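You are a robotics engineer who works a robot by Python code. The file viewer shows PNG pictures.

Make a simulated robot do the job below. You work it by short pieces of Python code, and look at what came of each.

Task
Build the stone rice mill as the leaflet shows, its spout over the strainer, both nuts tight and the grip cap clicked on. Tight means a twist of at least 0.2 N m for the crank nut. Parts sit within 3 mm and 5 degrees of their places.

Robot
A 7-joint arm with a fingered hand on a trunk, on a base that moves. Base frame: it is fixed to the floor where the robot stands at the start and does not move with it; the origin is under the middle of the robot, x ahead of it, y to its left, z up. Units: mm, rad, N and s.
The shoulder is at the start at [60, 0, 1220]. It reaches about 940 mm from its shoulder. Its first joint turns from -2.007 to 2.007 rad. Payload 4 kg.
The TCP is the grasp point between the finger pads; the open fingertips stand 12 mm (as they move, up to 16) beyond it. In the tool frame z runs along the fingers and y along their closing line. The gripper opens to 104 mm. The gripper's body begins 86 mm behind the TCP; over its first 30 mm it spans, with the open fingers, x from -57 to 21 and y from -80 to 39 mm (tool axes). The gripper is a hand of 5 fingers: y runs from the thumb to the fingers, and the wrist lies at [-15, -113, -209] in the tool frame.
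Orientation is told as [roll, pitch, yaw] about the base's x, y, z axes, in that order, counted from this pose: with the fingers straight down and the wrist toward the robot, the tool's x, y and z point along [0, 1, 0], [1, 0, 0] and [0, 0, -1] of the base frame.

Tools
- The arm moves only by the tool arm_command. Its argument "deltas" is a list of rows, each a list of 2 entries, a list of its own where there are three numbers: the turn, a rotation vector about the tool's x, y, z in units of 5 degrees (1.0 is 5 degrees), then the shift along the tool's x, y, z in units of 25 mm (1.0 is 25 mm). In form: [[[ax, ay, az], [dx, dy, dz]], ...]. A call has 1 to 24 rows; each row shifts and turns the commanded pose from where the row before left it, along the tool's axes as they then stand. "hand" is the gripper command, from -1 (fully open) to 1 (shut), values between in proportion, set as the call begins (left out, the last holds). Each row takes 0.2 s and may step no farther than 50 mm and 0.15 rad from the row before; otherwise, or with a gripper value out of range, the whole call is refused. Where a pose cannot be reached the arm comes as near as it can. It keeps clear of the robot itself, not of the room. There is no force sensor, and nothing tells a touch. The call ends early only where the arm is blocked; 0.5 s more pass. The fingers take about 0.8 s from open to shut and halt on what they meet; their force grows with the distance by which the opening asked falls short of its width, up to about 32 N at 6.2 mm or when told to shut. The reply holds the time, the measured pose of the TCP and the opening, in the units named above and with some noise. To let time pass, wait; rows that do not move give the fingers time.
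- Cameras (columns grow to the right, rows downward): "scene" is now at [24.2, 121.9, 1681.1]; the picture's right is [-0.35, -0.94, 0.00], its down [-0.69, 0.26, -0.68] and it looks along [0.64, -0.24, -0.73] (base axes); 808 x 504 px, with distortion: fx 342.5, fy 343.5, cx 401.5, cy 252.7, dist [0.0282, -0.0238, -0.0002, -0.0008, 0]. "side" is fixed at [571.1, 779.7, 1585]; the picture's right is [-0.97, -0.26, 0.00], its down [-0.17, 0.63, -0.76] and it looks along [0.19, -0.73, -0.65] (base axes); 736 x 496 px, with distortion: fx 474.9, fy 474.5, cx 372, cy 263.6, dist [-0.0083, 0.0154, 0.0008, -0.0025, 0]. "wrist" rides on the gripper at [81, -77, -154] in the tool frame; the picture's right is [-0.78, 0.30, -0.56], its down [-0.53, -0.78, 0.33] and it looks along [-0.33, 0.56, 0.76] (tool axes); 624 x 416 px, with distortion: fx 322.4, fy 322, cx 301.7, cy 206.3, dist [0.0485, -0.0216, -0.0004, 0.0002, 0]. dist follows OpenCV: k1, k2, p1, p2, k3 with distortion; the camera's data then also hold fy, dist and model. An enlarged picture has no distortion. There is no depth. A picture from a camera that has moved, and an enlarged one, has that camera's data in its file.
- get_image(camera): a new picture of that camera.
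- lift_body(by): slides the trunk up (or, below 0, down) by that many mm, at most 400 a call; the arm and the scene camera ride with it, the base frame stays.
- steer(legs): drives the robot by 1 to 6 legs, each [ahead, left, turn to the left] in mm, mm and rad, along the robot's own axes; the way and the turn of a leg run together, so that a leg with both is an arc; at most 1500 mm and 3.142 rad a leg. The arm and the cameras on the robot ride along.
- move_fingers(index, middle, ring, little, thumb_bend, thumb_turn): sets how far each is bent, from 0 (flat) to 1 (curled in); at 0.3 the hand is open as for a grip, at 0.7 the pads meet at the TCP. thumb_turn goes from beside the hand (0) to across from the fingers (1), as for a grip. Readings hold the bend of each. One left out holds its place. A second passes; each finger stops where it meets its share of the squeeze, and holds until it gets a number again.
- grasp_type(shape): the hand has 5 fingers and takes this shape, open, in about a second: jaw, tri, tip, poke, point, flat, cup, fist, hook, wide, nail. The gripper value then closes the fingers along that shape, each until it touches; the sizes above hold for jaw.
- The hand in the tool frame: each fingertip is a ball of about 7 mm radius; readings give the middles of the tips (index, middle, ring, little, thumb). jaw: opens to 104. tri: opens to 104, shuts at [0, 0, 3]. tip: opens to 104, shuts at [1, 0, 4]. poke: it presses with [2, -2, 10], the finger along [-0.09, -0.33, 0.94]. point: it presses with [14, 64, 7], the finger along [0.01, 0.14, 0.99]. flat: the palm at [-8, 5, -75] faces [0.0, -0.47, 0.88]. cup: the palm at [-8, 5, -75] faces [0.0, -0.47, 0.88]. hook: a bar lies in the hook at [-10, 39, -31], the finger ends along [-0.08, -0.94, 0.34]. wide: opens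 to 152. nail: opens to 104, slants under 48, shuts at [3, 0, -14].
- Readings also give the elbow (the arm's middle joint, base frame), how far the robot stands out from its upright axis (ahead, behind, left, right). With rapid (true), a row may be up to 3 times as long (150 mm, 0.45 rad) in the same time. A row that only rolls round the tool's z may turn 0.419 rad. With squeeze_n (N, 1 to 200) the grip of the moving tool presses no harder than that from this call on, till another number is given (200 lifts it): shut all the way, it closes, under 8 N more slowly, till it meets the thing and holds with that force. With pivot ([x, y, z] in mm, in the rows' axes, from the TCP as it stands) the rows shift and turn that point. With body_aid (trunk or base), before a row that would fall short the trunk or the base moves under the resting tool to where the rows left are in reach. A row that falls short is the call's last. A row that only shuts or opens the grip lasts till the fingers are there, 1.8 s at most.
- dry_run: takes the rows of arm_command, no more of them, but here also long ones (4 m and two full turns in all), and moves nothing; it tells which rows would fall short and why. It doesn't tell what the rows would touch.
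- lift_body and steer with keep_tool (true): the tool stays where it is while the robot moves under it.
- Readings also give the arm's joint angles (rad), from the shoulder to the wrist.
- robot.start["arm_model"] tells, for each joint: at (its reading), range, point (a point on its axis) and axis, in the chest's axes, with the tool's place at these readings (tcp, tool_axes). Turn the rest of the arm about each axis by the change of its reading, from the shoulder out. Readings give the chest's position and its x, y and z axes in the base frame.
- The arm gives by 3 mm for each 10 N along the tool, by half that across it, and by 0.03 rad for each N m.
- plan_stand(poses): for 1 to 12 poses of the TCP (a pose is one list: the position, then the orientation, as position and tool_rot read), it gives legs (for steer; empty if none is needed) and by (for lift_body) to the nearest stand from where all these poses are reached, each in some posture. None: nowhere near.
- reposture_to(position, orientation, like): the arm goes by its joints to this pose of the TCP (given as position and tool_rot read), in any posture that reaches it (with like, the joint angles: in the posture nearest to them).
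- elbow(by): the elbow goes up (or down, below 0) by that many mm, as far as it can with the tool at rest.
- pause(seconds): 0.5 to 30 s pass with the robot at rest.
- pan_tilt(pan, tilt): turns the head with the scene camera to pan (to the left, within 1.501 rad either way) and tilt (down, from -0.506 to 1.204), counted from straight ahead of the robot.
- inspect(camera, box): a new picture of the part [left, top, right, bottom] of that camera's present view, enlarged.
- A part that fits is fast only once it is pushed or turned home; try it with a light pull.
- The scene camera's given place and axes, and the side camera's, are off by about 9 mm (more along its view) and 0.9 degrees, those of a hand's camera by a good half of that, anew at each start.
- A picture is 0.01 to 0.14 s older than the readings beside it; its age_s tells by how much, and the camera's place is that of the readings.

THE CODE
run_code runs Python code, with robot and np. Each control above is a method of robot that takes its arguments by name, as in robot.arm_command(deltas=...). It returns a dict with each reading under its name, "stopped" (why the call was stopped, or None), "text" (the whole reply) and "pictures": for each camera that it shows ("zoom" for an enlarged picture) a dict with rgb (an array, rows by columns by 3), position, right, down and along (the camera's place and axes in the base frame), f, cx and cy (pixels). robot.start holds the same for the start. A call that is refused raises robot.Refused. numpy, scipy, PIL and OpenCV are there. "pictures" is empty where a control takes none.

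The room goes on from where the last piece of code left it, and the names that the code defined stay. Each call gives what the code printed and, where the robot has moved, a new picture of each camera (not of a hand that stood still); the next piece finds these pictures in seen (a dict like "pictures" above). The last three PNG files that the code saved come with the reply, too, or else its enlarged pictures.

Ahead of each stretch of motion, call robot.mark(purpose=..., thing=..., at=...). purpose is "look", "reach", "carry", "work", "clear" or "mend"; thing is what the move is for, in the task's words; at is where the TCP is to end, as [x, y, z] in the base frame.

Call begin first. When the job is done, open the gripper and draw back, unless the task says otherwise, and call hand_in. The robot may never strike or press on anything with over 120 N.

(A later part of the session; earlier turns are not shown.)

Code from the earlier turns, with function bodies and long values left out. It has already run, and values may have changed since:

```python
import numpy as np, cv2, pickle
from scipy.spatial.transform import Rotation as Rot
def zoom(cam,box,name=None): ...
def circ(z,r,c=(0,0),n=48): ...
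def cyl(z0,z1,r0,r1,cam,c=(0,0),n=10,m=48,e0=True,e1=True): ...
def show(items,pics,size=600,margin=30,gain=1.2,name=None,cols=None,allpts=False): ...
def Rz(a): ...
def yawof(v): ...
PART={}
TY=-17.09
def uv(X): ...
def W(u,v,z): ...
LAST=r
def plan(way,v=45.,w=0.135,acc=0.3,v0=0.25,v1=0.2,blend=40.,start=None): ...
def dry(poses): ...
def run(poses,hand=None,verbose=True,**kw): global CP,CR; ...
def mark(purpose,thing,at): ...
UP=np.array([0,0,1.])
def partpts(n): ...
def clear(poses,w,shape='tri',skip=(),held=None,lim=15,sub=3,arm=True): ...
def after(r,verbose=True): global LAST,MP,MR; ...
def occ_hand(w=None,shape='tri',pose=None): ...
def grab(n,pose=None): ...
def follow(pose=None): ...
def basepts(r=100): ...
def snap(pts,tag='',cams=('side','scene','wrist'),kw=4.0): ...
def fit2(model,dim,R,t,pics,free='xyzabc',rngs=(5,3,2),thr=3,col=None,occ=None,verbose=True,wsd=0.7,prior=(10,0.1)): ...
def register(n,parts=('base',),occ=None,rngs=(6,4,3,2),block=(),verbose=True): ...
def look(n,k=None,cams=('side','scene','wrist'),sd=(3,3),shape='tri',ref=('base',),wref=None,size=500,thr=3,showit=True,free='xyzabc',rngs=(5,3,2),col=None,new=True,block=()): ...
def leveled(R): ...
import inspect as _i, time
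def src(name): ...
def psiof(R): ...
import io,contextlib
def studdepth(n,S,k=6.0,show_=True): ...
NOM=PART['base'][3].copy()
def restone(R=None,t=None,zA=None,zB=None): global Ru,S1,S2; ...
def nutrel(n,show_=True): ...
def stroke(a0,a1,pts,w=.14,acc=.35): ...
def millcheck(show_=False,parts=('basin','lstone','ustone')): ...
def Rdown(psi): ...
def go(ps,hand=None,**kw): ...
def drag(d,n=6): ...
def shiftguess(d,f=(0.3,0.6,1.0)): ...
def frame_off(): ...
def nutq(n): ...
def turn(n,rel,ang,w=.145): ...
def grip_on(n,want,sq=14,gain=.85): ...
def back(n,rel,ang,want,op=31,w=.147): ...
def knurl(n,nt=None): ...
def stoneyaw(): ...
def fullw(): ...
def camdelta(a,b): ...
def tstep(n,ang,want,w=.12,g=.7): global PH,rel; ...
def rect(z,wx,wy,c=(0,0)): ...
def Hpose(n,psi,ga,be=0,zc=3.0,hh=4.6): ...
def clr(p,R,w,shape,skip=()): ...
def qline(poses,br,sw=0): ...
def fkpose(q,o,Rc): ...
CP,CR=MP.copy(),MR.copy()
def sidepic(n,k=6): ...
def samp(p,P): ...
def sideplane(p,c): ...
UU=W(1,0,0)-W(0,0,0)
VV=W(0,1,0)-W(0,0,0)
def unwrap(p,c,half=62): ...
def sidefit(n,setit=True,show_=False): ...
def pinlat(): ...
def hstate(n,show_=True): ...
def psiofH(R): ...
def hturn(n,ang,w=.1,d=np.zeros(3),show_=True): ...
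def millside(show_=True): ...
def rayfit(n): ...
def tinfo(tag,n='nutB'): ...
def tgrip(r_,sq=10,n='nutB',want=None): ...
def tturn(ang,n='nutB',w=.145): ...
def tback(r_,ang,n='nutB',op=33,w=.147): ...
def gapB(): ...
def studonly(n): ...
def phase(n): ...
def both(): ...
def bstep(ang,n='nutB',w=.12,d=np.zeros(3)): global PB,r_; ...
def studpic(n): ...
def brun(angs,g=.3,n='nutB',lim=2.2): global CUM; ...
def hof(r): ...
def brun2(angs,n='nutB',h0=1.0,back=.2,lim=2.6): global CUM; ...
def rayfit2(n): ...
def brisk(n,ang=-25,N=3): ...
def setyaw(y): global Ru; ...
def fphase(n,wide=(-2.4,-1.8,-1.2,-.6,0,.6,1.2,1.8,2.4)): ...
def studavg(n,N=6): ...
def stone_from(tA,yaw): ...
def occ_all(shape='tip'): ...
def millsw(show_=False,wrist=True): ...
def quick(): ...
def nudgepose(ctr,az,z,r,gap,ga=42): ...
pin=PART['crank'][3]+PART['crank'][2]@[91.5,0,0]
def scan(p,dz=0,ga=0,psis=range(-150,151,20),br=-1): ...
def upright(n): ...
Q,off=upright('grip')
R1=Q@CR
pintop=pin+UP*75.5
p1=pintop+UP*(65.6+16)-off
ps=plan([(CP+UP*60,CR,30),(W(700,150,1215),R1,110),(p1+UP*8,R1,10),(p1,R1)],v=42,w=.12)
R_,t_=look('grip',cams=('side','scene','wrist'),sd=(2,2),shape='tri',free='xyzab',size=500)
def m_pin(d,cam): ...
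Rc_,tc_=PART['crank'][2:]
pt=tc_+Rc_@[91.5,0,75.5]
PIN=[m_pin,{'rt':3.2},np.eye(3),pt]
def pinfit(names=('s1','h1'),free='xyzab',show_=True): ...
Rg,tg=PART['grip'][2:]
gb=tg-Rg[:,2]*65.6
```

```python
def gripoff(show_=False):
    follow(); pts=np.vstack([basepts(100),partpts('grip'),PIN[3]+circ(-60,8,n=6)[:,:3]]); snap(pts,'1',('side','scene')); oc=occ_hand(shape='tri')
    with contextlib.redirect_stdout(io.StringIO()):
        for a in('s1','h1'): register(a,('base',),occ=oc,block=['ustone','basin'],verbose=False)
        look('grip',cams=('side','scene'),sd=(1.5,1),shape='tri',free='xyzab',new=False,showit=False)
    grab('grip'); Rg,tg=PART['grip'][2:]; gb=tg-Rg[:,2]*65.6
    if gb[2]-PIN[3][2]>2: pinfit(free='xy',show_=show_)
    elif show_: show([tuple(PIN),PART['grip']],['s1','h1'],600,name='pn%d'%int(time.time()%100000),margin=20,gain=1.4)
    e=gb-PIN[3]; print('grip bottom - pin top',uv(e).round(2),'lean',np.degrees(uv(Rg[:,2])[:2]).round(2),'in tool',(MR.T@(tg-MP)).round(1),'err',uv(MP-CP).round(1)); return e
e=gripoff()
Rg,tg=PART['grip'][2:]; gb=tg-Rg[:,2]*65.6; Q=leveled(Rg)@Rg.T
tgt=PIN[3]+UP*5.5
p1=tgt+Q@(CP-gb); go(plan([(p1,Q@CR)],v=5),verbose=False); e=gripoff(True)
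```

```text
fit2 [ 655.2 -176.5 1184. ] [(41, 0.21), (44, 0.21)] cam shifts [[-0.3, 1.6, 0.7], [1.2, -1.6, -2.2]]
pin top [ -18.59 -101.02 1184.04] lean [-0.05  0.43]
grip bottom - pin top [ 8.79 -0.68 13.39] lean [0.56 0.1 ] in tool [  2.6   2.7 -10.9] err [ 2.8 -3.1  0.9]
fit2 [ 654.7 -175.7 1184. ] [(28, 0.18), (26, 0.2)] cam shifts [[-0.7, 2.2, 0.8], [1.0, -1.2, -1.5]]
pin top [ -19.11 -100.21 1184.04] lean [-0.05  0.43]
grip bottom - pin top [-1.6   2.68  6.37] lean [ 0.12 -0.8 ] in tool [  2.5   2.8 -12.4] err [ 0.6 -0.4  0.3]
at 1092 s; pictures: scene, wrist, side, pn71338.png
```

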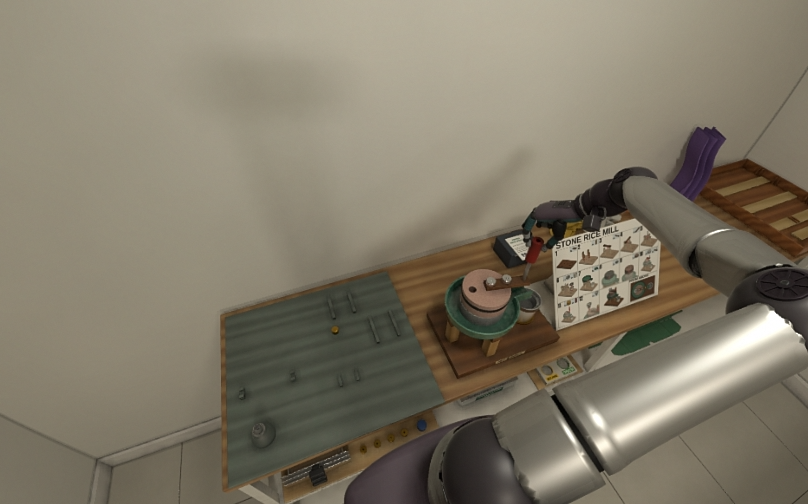

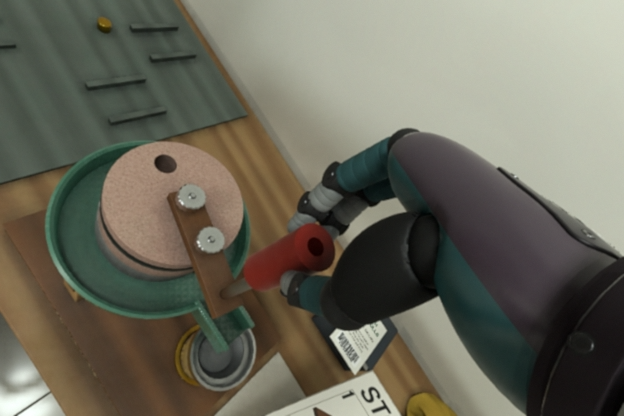

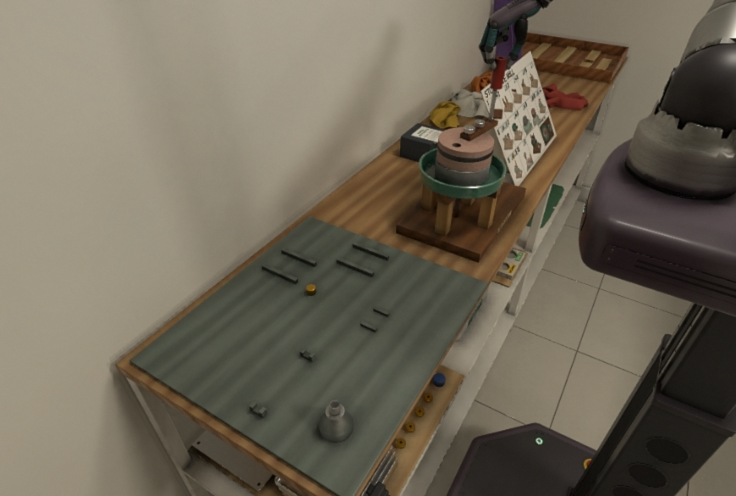

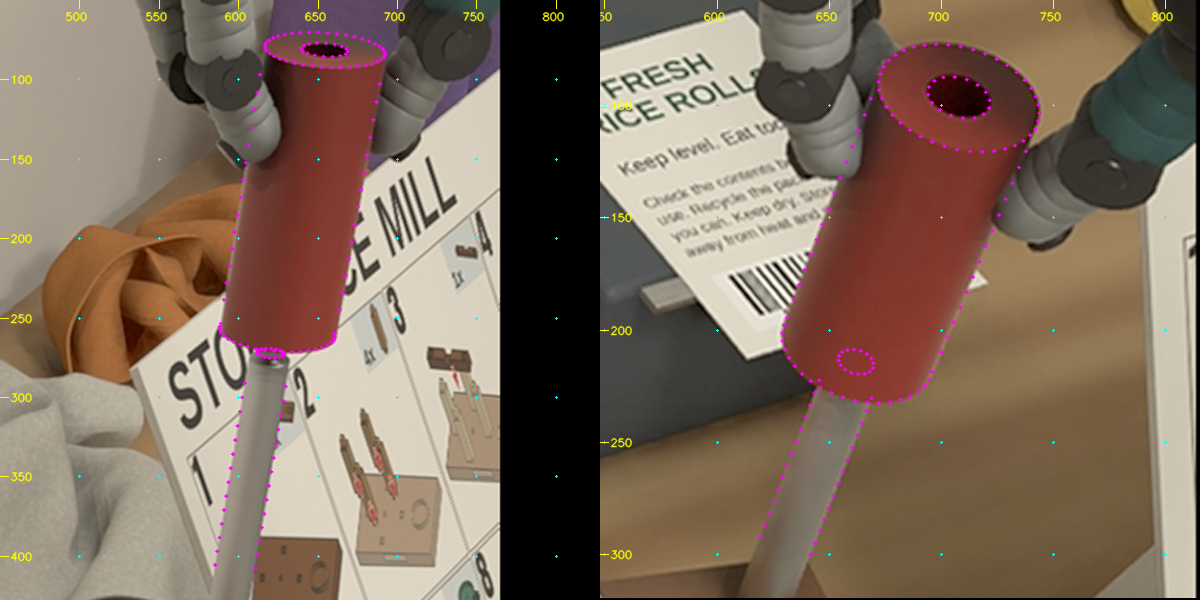

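```python
d=-e*.85; d[2]=-2.5
run([(CP+d*.5,CR),(CP+d,CR)],verbose=False); e=gripoff(True)
```

```text
fit2 [ 654.4 -175.2 1184. ] [(28, 0.19), (27, 0.17)] cam shifts [[-0.6, 2.1, 0.8], [0.9, -1.1, -1.4]]
pin top [ -19.41  -99.74 1184.04] lean [-0.05  0.43]
grip bottom - pin top [-0.3   1.32  4.84] lean [ 0.15 -0.8 ] in tool [  2.5   1.8 -12. ] err [1.2 1.5 1.7]
at 1092 s; pictures: scene, wrist, side, pn71375.png
```

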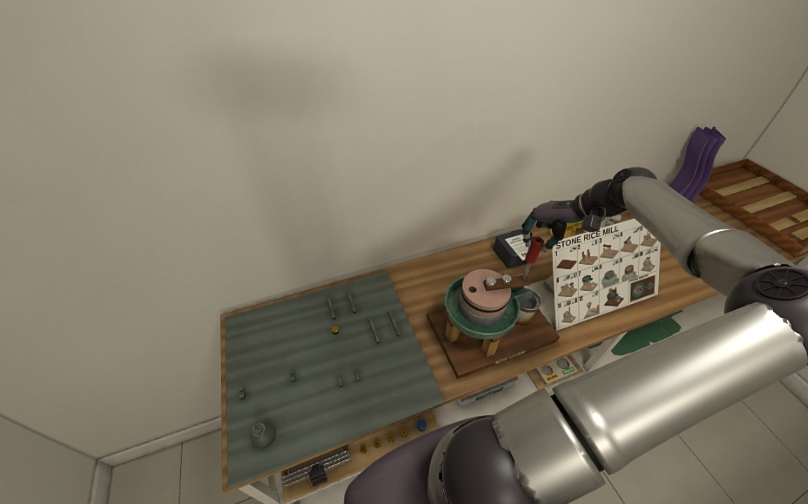

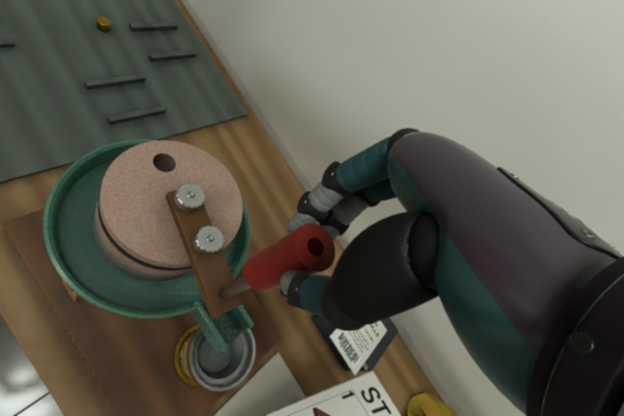

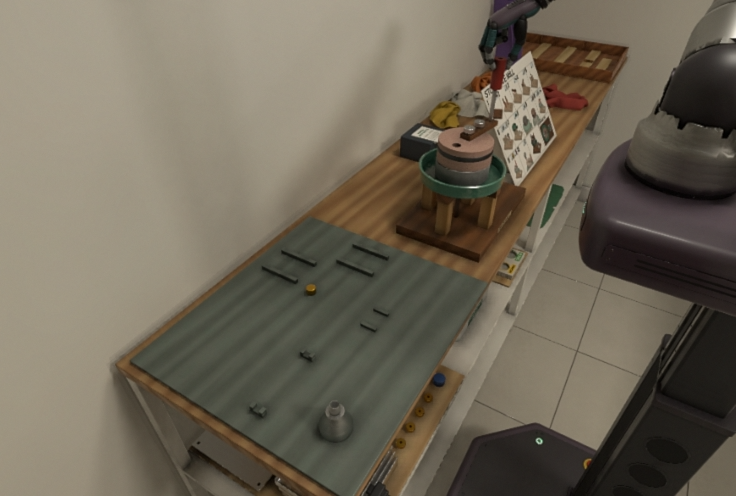

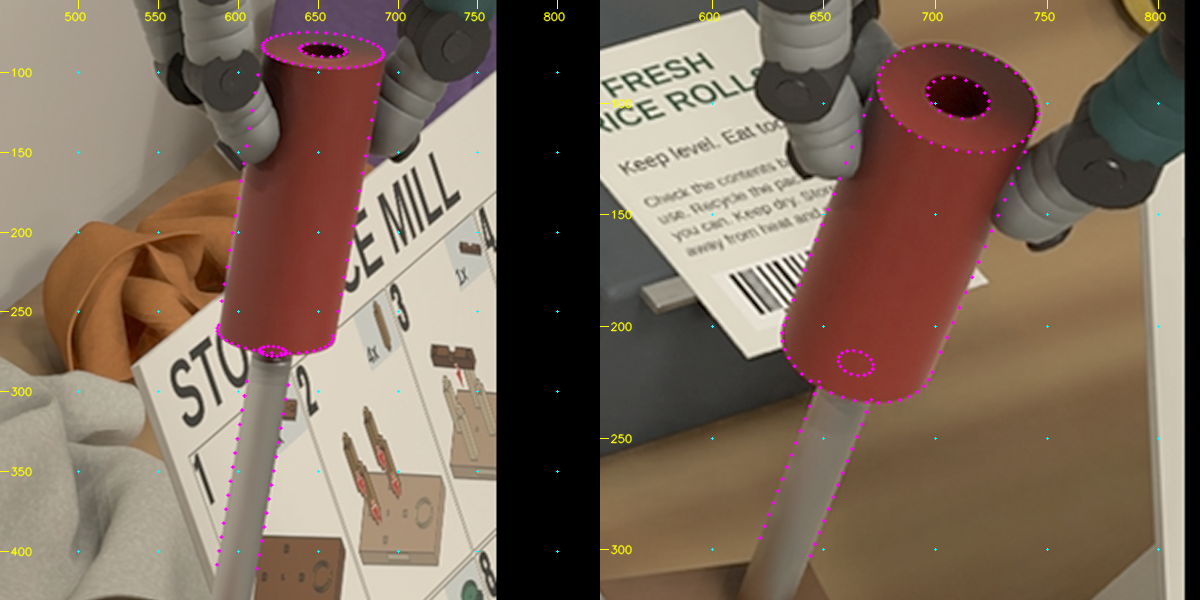

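```python
d=UU*0.6-VV*1.5
run([(CP+d*min(1,k/2)-UP*z,CR) for k,z in enumerate((1,2.5,4.5,6.5,8.5,11,14,17),1)],verbose=False); e=gripoff(True); print(LAST['fingertips'])
```

```text
grip bottom - pin top [  1.05  -1.35 -11.8 ] lean [ 0.2  -0.74] in tool [  2.2   2.1 -12.7] err [1.6 0.5 1.4]
[[9.2, 16.3, 4.4], [-8.9, 13.2, 4.4], [-25.1, -3.6, -66.6], [-37.3, -6.6, -71.5], [-0.5, -18.1, 2.9]]
at 1094 s; pictures: scene, wrist, side, pn71418.png
```

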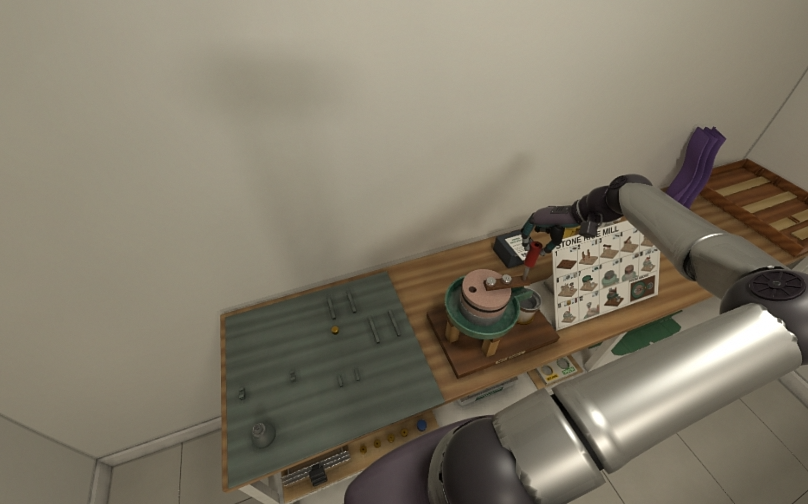

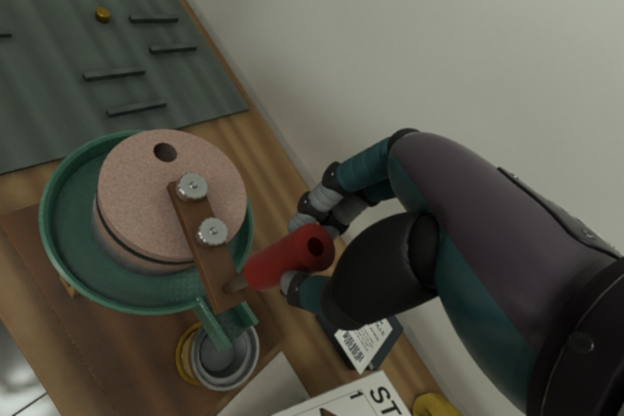

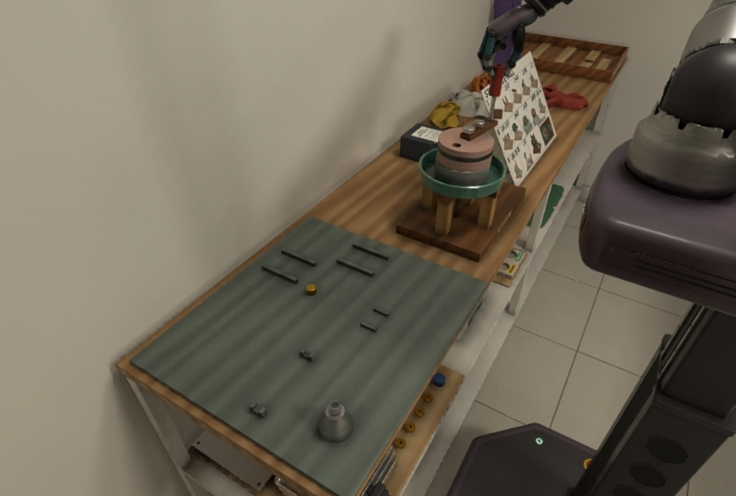

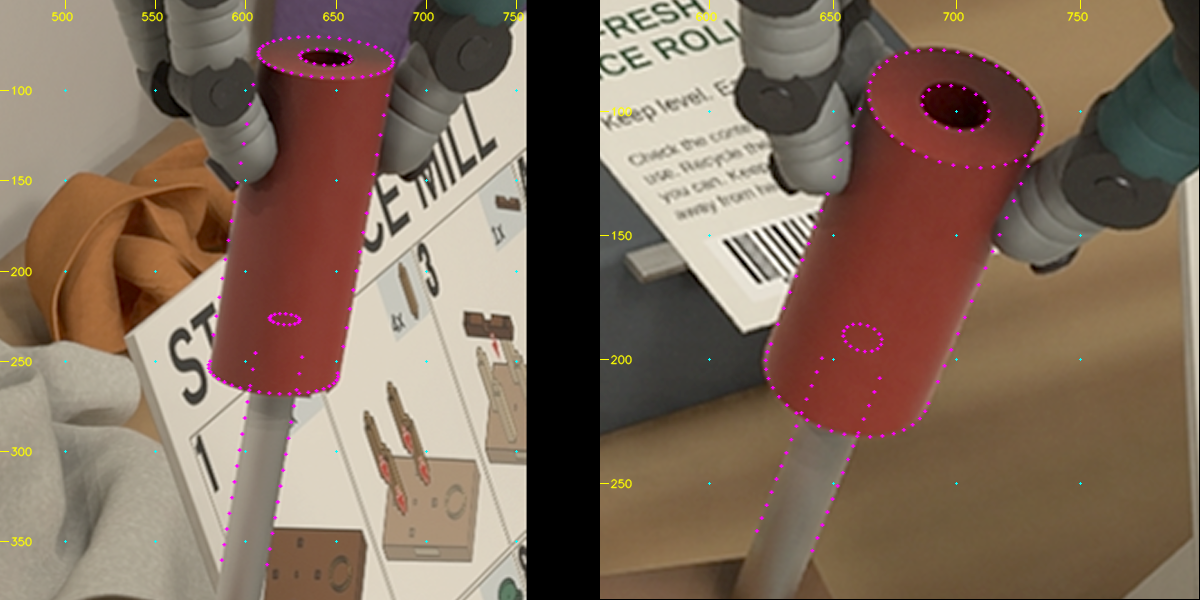

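```python
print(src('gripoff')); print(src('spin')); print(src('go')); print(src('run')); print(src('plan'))
print(CP, MP, psiof(CR))
r=gripoff(True)
print(r)
```

```text
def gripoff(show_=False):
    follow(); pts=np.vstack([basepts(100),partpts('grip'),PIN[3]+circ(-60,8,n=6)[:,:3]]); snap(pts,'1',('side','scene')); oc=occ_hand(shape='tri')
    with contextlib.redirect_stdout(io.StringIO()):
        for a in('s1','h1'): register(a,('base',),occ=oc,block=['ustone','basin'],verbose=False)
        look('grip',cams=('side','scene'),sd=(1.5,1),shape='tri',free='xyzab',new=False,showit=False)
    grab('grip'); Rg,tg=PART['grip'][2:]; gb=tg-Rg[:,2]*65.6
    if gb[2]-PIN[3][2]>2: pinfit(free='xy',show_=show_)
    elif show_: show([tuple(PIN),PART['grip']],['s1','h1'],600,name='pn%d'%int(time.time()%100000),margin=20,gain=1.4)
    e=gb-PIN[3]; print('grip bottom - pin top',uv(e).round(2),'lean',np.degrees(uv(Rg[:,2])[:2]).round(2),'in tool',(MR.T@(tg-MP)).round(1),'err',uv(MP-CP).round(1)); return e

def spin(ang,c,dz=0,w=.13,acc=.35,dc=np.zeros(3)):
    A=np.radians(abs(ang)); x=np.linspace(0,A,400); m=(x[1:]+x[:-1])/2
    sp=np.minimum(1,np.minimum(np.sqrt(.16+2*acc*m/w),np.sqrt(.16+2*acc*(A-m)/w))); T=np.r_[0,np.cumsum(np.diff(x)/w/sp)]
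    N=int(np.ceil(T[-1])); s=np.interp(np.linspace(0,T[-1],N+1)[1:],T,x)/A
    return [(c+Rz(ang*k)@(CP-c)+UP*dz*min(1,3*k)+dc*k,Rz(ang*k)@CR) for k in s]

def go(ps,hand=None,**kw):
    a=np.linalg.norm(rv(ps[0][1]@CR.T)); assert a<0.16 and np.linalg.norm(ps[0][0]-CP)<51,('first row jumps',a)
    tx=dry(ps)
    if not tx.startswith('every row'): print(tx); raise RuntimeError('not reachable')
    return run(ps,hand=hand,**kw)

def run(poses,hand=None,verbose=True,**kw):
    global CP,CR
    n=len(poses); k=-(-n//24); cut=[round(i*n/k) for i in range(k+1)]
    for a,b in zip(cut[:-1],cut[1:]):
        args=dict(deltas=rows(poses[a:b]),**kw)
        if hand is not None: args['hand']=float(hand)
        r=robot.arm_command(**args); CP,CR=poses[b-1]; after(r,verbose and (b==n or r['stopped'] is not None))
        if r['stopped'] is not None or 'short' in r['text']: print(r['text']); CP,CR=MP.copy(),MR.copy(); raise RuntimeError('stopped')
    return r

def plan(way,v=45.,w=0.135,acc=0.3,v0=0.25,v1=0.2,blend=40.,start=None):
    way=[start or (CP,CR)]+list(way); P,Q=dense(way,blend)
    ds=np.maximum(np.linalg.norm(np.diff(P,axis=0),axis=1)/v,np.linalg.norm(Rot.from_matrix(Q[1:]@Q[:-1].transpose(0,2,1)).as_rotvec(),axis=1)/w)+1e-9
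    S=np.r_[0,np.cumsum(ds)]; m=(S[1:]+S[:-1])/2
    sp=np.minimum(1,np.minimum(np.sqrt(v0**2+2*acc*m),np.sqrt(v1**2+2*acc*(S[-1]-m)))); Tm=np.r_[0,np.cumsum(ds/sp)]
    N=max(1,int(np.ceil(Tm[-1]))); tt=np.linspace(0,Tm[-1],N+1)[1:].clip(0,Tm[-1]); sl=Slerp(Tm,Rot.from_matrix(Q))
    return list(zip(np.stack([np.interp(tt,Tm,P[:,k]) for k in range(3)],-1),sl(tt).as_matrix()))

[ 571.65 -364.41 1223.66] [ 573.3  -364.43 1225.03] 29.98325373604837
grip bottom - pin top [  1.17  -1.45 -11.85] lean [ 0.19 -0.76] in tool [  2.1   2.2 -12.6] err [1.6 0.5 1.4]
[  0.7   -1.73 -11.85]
at 1094 s; pictures: pn71461.png
```

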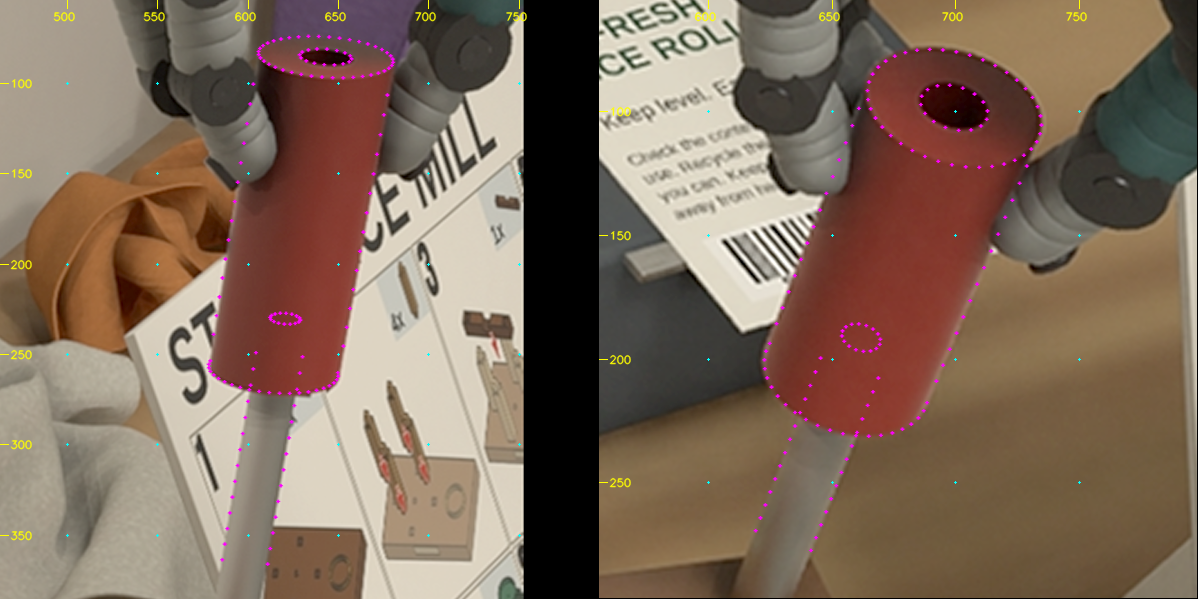

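```python
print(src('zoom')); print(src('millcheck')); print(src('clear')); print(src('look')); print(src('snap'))
r1=robot.get_image(camera='side'); r2=robot.get_image(camera='scene')
from PIL import Image
Image.fromarray(r1['pictures']['side']['rgb']).save('full_side_a1.png'); Image.fromarray(r2['pictures']['scene']['rgb']).save('full_scene_a1.png')
```

```text
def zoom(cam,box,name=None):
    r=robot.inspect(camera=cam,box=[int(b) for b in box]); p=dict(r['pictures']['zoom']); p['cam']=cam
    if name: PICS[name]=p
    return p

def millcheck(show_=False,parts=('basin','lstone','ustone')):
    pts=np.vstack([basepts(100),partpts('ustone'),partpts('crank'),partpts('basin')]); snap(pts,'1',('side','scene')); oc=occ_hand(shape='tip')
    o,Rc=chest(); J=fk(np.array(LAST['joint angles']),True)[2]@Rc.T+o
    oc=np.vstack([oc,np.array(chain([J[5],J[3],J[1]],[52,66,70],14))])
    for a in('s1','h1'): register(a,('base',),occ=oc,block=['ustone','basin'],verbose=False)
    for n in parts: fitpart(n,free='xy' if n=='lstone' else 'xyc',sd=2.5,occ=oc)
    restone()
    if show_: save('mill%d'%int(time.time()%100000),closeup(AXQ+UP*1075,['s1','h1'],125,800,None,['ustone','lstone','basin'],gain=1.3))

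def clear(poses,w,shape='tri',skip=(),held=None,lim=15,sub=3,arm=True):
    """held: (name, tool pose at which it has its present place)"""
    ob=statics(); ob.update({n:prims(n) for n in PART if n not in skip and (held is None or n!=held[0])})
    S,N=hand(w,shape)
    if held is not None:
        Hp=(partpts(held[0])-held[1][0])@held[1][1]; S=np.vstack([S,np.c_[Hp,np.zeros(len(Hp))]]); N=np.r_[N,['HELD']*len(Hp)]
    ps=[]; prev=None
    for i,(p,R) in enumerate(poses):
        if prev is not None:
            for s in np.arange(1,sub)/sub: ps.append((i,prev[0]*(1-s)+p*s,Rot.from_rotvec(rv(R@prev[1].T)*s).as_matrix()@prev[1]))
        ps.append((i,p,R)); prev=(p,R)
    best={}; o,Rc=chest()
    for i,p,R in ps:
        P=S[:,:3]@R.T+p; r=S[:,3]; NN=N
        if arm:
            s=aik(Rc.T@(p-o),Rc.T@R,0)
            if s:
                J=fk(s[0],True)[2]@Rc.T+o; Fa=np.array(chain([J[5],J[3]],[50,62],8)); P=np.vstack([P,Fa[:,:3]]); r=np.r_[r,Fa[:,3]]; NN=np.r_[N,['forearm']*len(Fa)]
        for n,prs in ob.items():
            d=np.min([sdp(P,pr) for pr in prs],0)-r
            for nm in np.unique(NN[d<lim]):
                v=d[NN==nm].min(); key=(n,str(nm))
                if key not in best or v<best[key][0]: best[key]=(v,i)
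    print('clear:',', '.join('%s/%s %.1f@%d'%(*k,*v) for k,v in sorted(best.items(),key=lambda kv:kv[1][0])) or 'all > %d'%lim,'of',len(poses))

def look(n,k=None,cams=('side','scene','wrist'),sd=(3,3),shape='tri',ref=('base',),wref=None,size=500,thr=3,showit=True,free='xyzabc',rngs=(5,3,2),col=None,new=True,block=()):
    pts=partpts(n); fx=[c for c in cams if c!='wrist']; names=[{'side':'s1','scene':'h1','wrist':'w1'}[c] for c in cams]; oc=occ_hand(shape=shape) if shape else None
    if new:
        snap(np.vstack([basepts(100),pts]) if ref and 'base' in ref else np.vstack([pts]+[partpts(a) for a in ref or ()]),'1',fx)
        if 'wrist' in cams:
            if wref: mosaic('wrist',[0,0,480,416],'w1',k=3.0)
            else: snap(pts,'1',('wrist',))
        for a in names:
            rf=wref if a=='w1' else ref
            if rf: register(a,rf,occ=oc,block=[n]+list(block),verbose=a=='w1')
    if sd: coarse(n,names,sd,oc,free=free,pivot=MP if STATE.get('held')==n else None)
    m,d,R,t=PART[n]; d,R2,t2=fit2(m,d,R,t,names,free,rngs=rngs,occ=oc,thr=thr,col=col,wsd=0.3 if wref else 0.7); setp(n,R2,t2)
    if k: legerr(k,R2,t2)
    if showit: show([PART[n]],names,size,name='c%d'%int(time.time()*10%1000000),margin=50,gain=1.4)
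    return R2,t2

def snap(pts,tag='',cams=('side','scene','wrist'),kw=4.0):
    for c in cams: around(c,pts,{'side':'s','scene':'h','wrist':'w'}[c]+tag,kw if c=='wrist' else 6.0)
at 1094 s; pictures: full_side_a1.png, full_scene_a1.png
```

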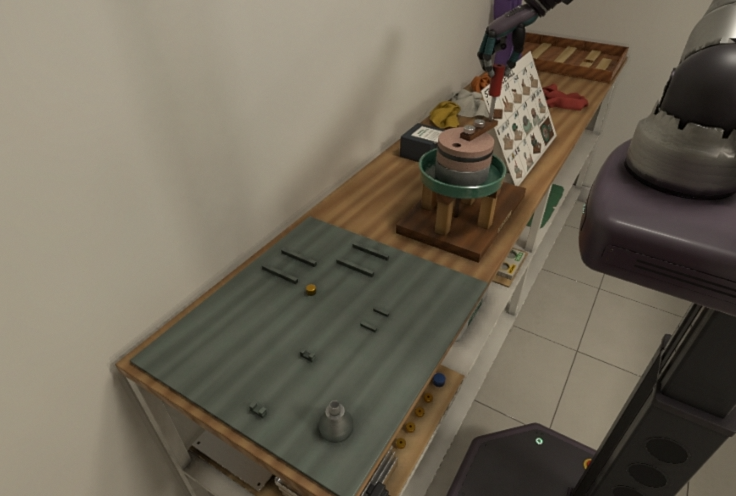

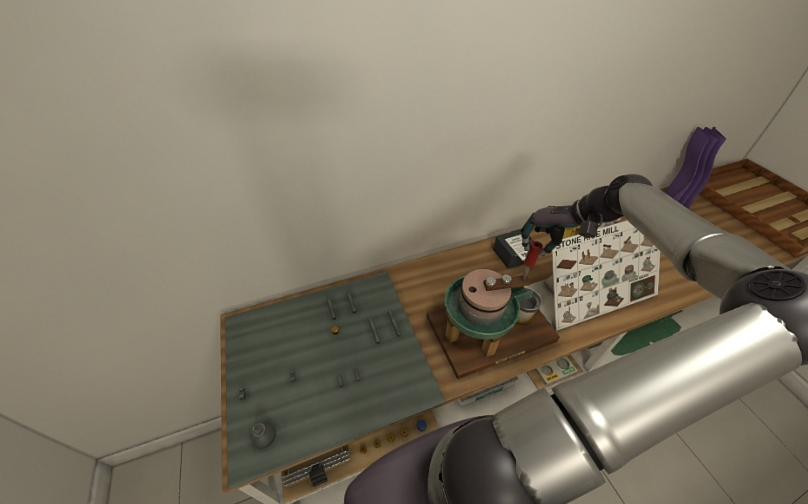

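```python
p=zoom('scene',[550,262,662,332])
im=Image.fromarray(p['rgb']); print(im.size); im.resize((im.width*2,im.height*2),Image.LANCZOS).save('leaf_last1.png')
p=zoom('scene',[553,290,610,330])
im=Image.fromarray(p['rgb']); print(im.size); im.resize((im.width*2,im.height*2),Image.LANCZOS).save('leaf_last2.png')
```

```text
(808, 507)
(808, 507)
at 1094 s; pictures: leaf_last1.png, leaf_last2.png
```

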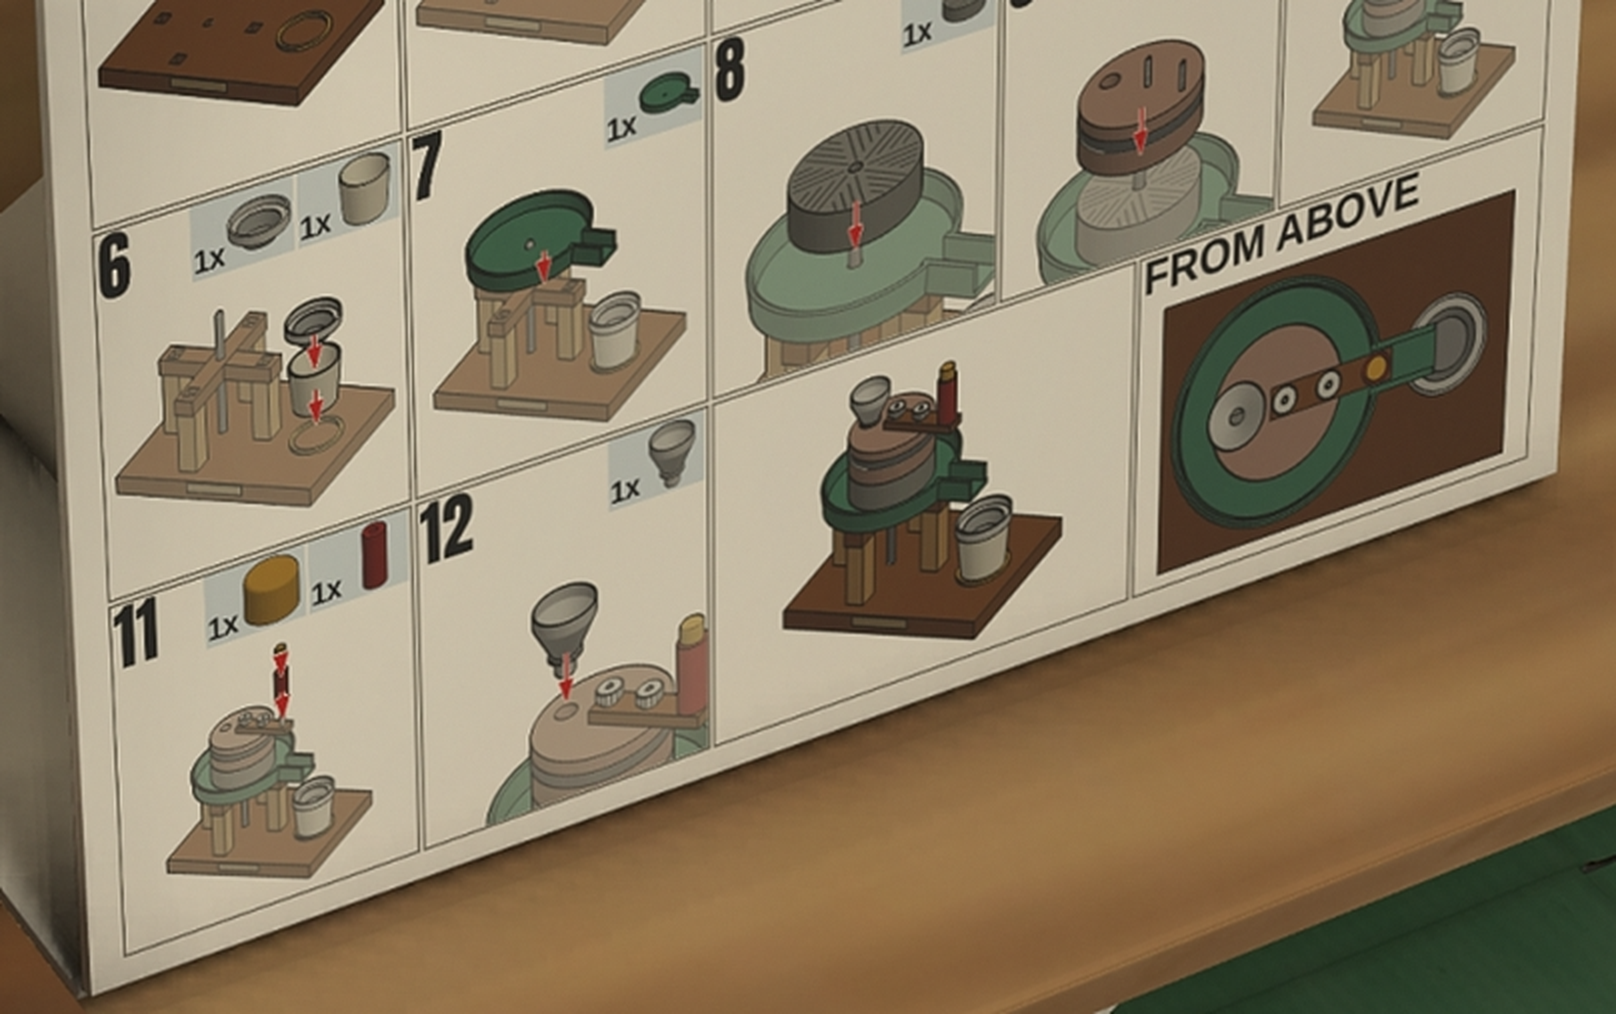

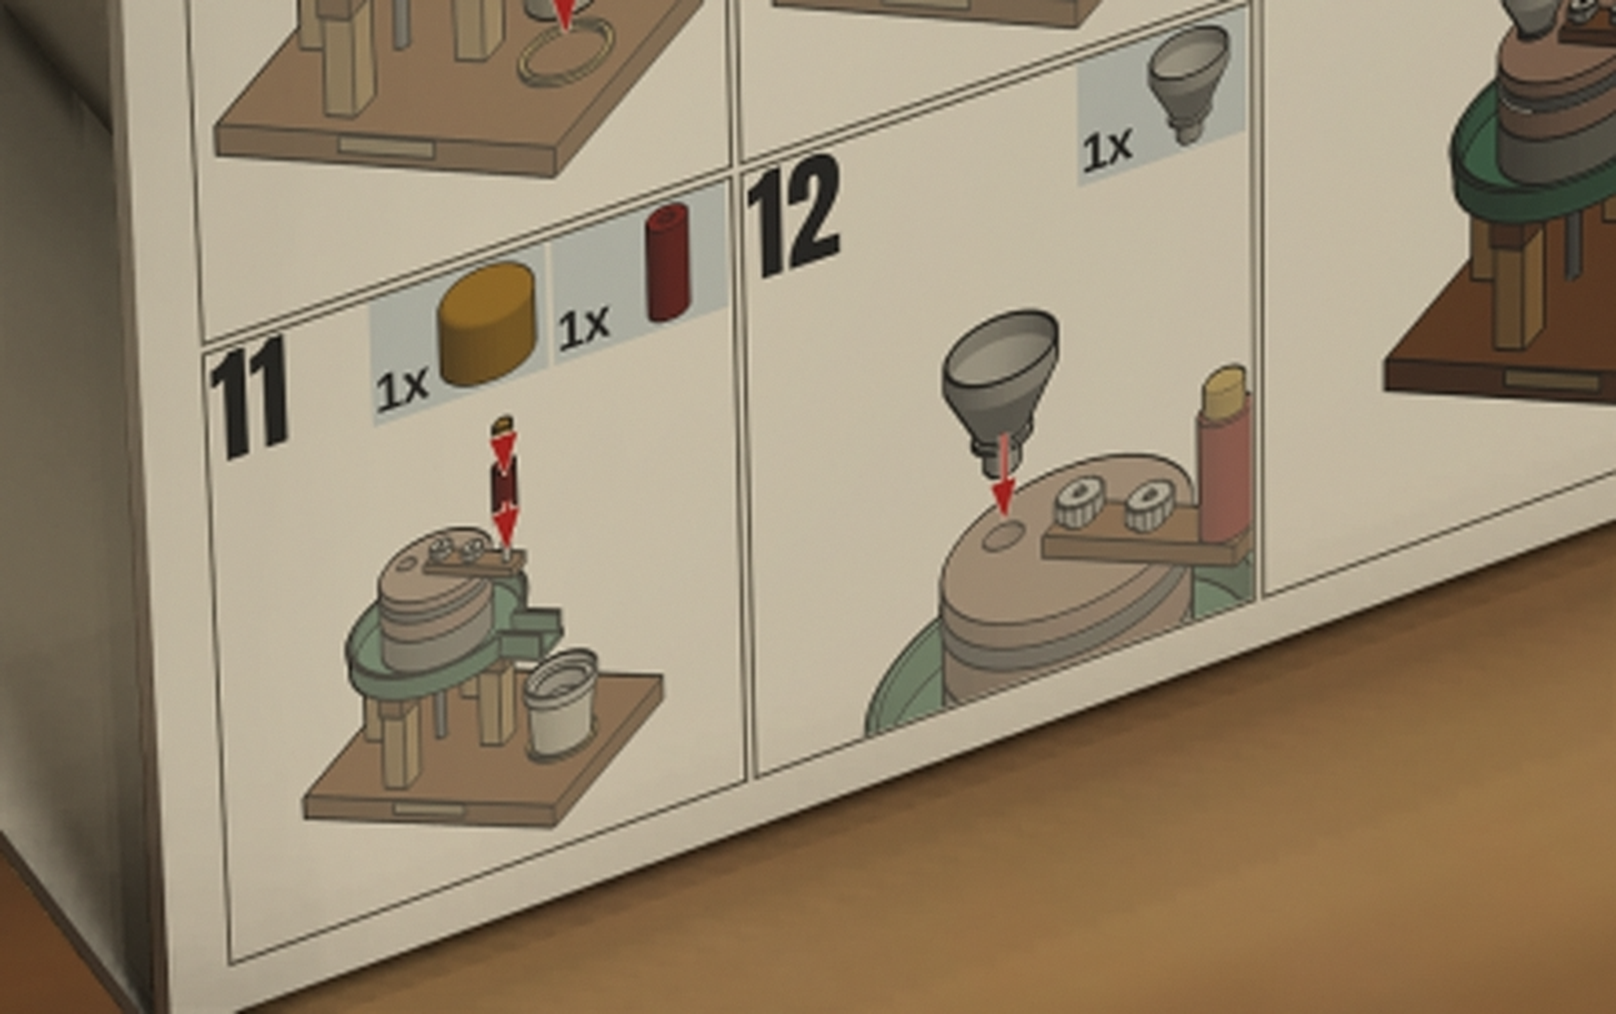

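```python
ps=plan([(CP-UP*64,CR)],v=9,acc=.3)
print(len(ps)); clear(ps,29,'tri',skip=('grip',),lim=40); print(dry(ps))
print(uv(PART['ustone'][3]-NOM), yawof(PART['ustone'][2]), uv(PART['crank'][3]-NOM),yawof(PART['crank'][2]))
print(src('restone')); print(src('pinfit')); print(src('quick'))
```

```text
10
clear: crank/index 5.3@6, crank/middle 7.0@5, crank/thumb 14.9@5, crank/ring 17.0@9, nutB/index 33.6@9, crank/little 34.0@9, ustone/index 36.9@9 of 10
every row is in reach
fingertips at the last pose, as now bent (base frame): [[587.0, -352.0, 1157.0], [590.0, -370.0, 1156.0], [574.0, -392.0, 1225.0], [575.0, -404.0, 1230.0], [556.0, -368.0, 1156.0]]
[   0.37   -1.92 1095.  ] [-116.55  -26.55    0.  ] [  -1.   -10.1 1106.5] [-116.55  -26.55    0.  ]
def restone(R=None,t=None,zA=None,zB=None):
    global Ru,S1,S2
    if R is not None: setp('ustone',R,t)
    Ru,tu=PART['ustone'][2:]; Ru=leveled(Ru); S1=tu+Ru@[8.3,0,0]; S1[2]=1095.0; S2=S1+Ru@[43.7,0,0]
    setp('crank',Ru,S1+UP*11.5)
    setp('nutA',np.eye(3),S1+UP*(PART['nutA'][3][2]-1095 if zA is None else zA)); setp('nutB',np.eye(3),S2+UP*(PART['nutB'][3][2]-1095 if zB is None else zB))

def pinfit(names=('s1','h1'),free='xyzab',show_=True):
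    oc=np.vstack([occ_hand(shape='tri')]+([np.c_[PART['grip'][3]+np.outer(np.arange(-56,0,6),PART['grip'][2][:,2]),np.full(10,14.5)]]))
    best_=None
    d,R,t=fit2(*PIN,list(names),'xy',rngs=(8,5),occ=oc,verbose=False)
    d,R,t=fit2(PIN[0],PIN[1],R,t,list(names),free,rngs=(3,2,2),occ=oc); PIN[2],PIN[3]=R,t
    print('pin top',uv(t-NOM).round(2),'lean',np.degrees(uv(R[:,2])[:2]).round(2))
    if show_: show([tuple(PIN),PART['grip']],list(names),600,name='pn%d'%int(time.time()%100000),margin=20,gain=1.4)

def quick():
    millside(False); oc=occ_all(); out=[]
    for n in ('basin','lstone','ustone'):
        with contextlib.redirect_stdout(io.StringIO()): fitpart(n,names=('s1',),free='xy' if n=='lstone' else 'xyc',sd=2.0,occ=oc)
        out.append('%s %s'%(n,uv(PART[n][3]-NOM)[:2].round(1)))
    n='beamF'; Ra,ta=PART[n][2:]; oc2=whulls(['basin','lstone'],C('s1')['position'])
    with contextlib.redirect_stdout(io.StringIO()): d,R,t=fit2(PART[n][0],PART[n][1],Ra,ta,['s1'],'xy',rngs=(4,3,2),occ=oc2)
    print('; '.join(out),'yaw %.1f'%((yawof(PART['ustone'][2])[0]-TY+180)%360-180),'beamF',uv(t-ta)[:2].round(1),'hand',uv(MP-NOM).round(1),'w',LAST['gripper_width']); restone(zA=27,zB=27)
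at 1094 s; pictures: scene, wrist, side
```

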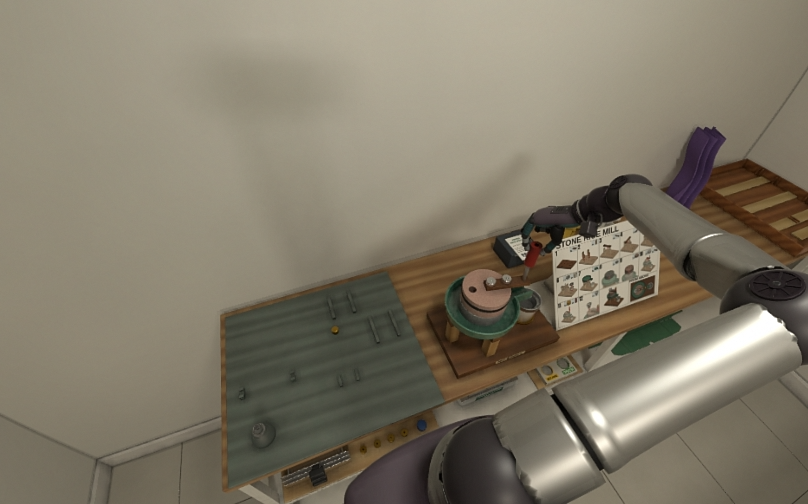

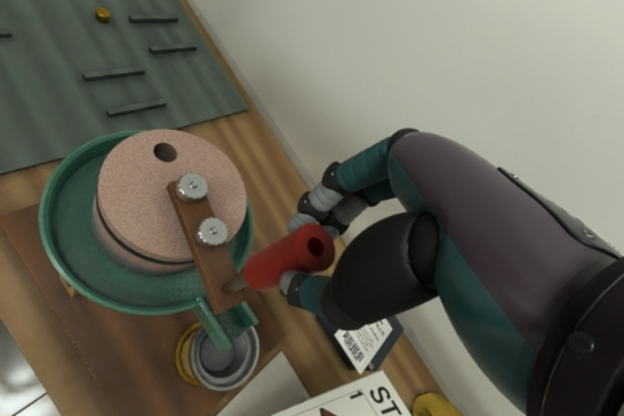

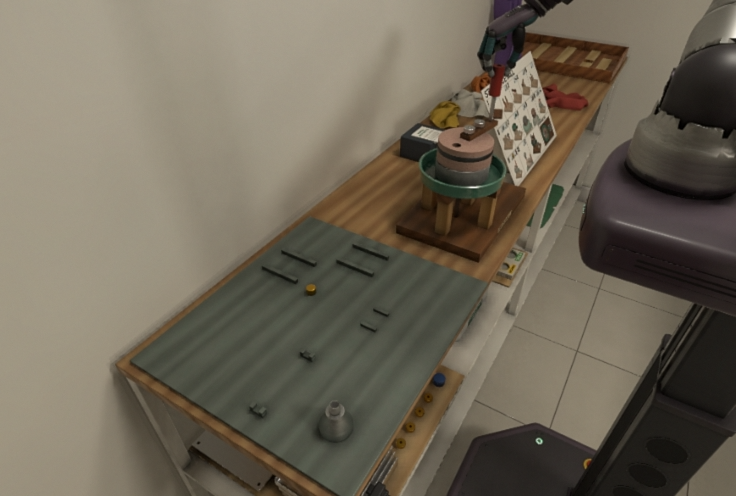

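```python
pt=CP-UP*45
mark('carry','red grip',CP-UP*65)
ps=plan([(pt,CR)],v=8,acc=.3)
go(ps)
gripoff(True)
Rg,tg=PART['grip'][2:]; print(uv(tg-NOM))
quick()
```

```text
t 1096.4 stopped None | tcp [ 655.2 -178.8 1180.3] err [1.7 1.6 1.7] [ 2.2  1.4 -0.2] rot [-0.14 -0.09  0.25] | w 17.8 q [ 1.57  1.19  1.07  1.32 -0.34  0.95 -1.3 ] cz 1370.1
grip bottom - pin top [  1.18  -1.15 -57.34] lean [ 0.14 -0.48] in tool [  1.6   1.9 -11.9] err [1.7 1.6 1.7]
[ -18.07 -101.44 1192.29]
basin [0.6 0.1]; lstone [0.3 0.7]; ustone [ 0.1 -1.7] yaw -99.5 beamF [ 1.7 -2.2] hand [ -18.7 -103.3 1180.3] w 17.8
at 1096 s; pictures: scene, wrist, side, pn71522.png
```

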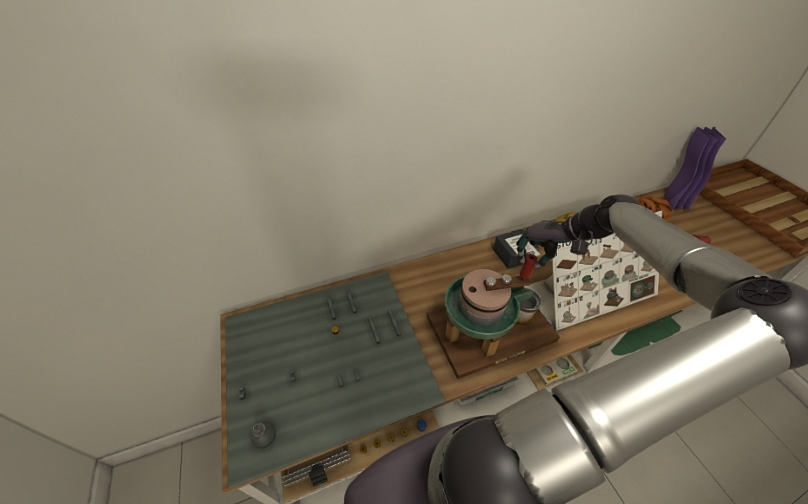

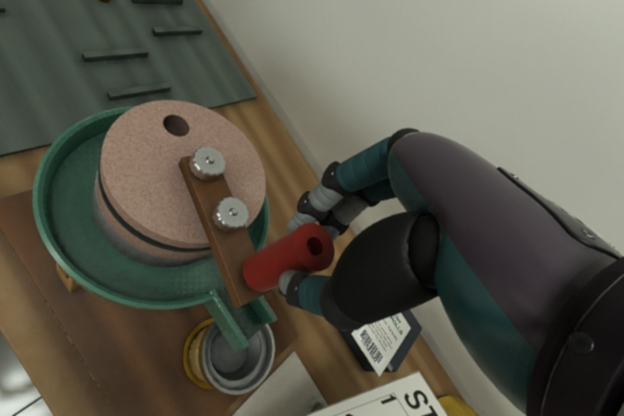

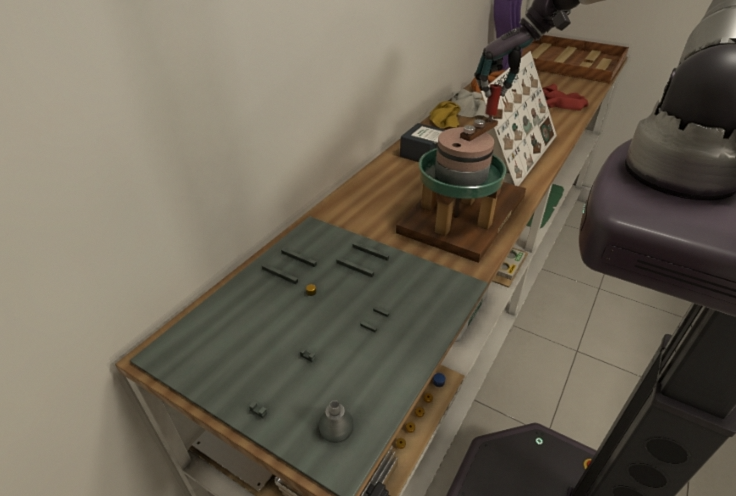

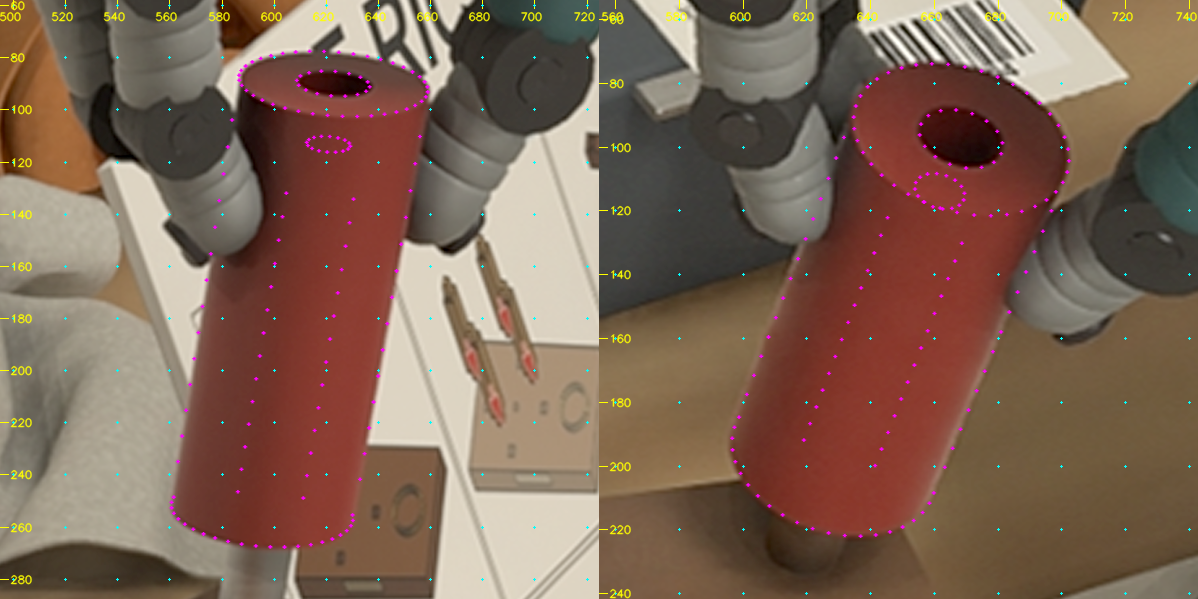

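```python
p1=CP-UP*18.5
p2=p1+UU*15.5+VV*0.8
mark('carry','red grip',p1)
go(plan([(p1,CR)],v=6,acc=.3))
mark('work','crank',p2)
go(plan([(p2,CR)],v=3.0,acc=.3))
Ru_,tu_=PART['ustone'][2:]
restone(Rz(8.0)@Ru_,tu_+UU*1.5+VV*1.0,27,27)
gripoff(True)
Rg,tg=PART['grip'][2:]; print(uv(tg-NOM))
millcheck(True)
for n in('basin','lstone','ustone'): print(n,uv(PART[n][3]-NOM).round(1),(yawof(PART[n][2])[0]-TY+180)%360-180)
```

```text
t 1097.7 stopped None | tcp [ 655.1 -179.4 1160.8] err [1.6 0.9 0.7] [2.5 0.4 0.4] rot [-0.05  0.05  0.3 ] | w 18.0 q [ 1.57  1.22  1.06  1.32 -0.35  0.93 -1.31] cz 1370.1
t 1099.5 stopped None | tcp [ 667.9 -180.5 1159.5] err [-1.1 -0.9 -0.7] [-0.3 -0.1 -0.4] rot [-0.18 -0.1   0.16] | w 18.1 q [ 1.53  1.22  1.05  1.29 -0.35  0.93 -1.3 ] cz 1372.0
grip bottom - pin top [ 12.59  -2.36 -76.7 ] lean [ 0.18 -0.12] in tool [  3.1   1.2 -13.4] err [-1.1 -0.9 -0.7]
[  -6.61 -102.24 1172.94]
basin [  0.9  -0.  996.5] yaw -90.0 lean [0. 0.]  [(292, 0.27), (302, 0.18)] cam shifts [[0.7, -1.8, -1.0], [1.4, -1.3, -2.8]]
lstone [   0.6    0.5 1043.9] yaw 17.1 lean [0. 0.]  [(100, 0.32), (121, 0.38)] cam shifts [[2.2, -5.9, -3.2], [1.2, -1.1, -2.2]]
ustone [   2.4   -1.7 1095. ] yaw -94.2 lean [0. 0.]  [(179, 0.26), (181, 0.21)] cam shifts [[2.1, -5.2, -2.5], [2.0, -2.0, -3.7]]
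basin [  0.9  -0.  996.5] -89.95318860976572
lstone [   0.6    0.5 1043.9] 17.090000000000003
ustone [   2.4   -1.7 1095. ] -94.17669488938678
at 1100 s; pictures: scene, wrist, side, pn71591.png, mill71607.png
```

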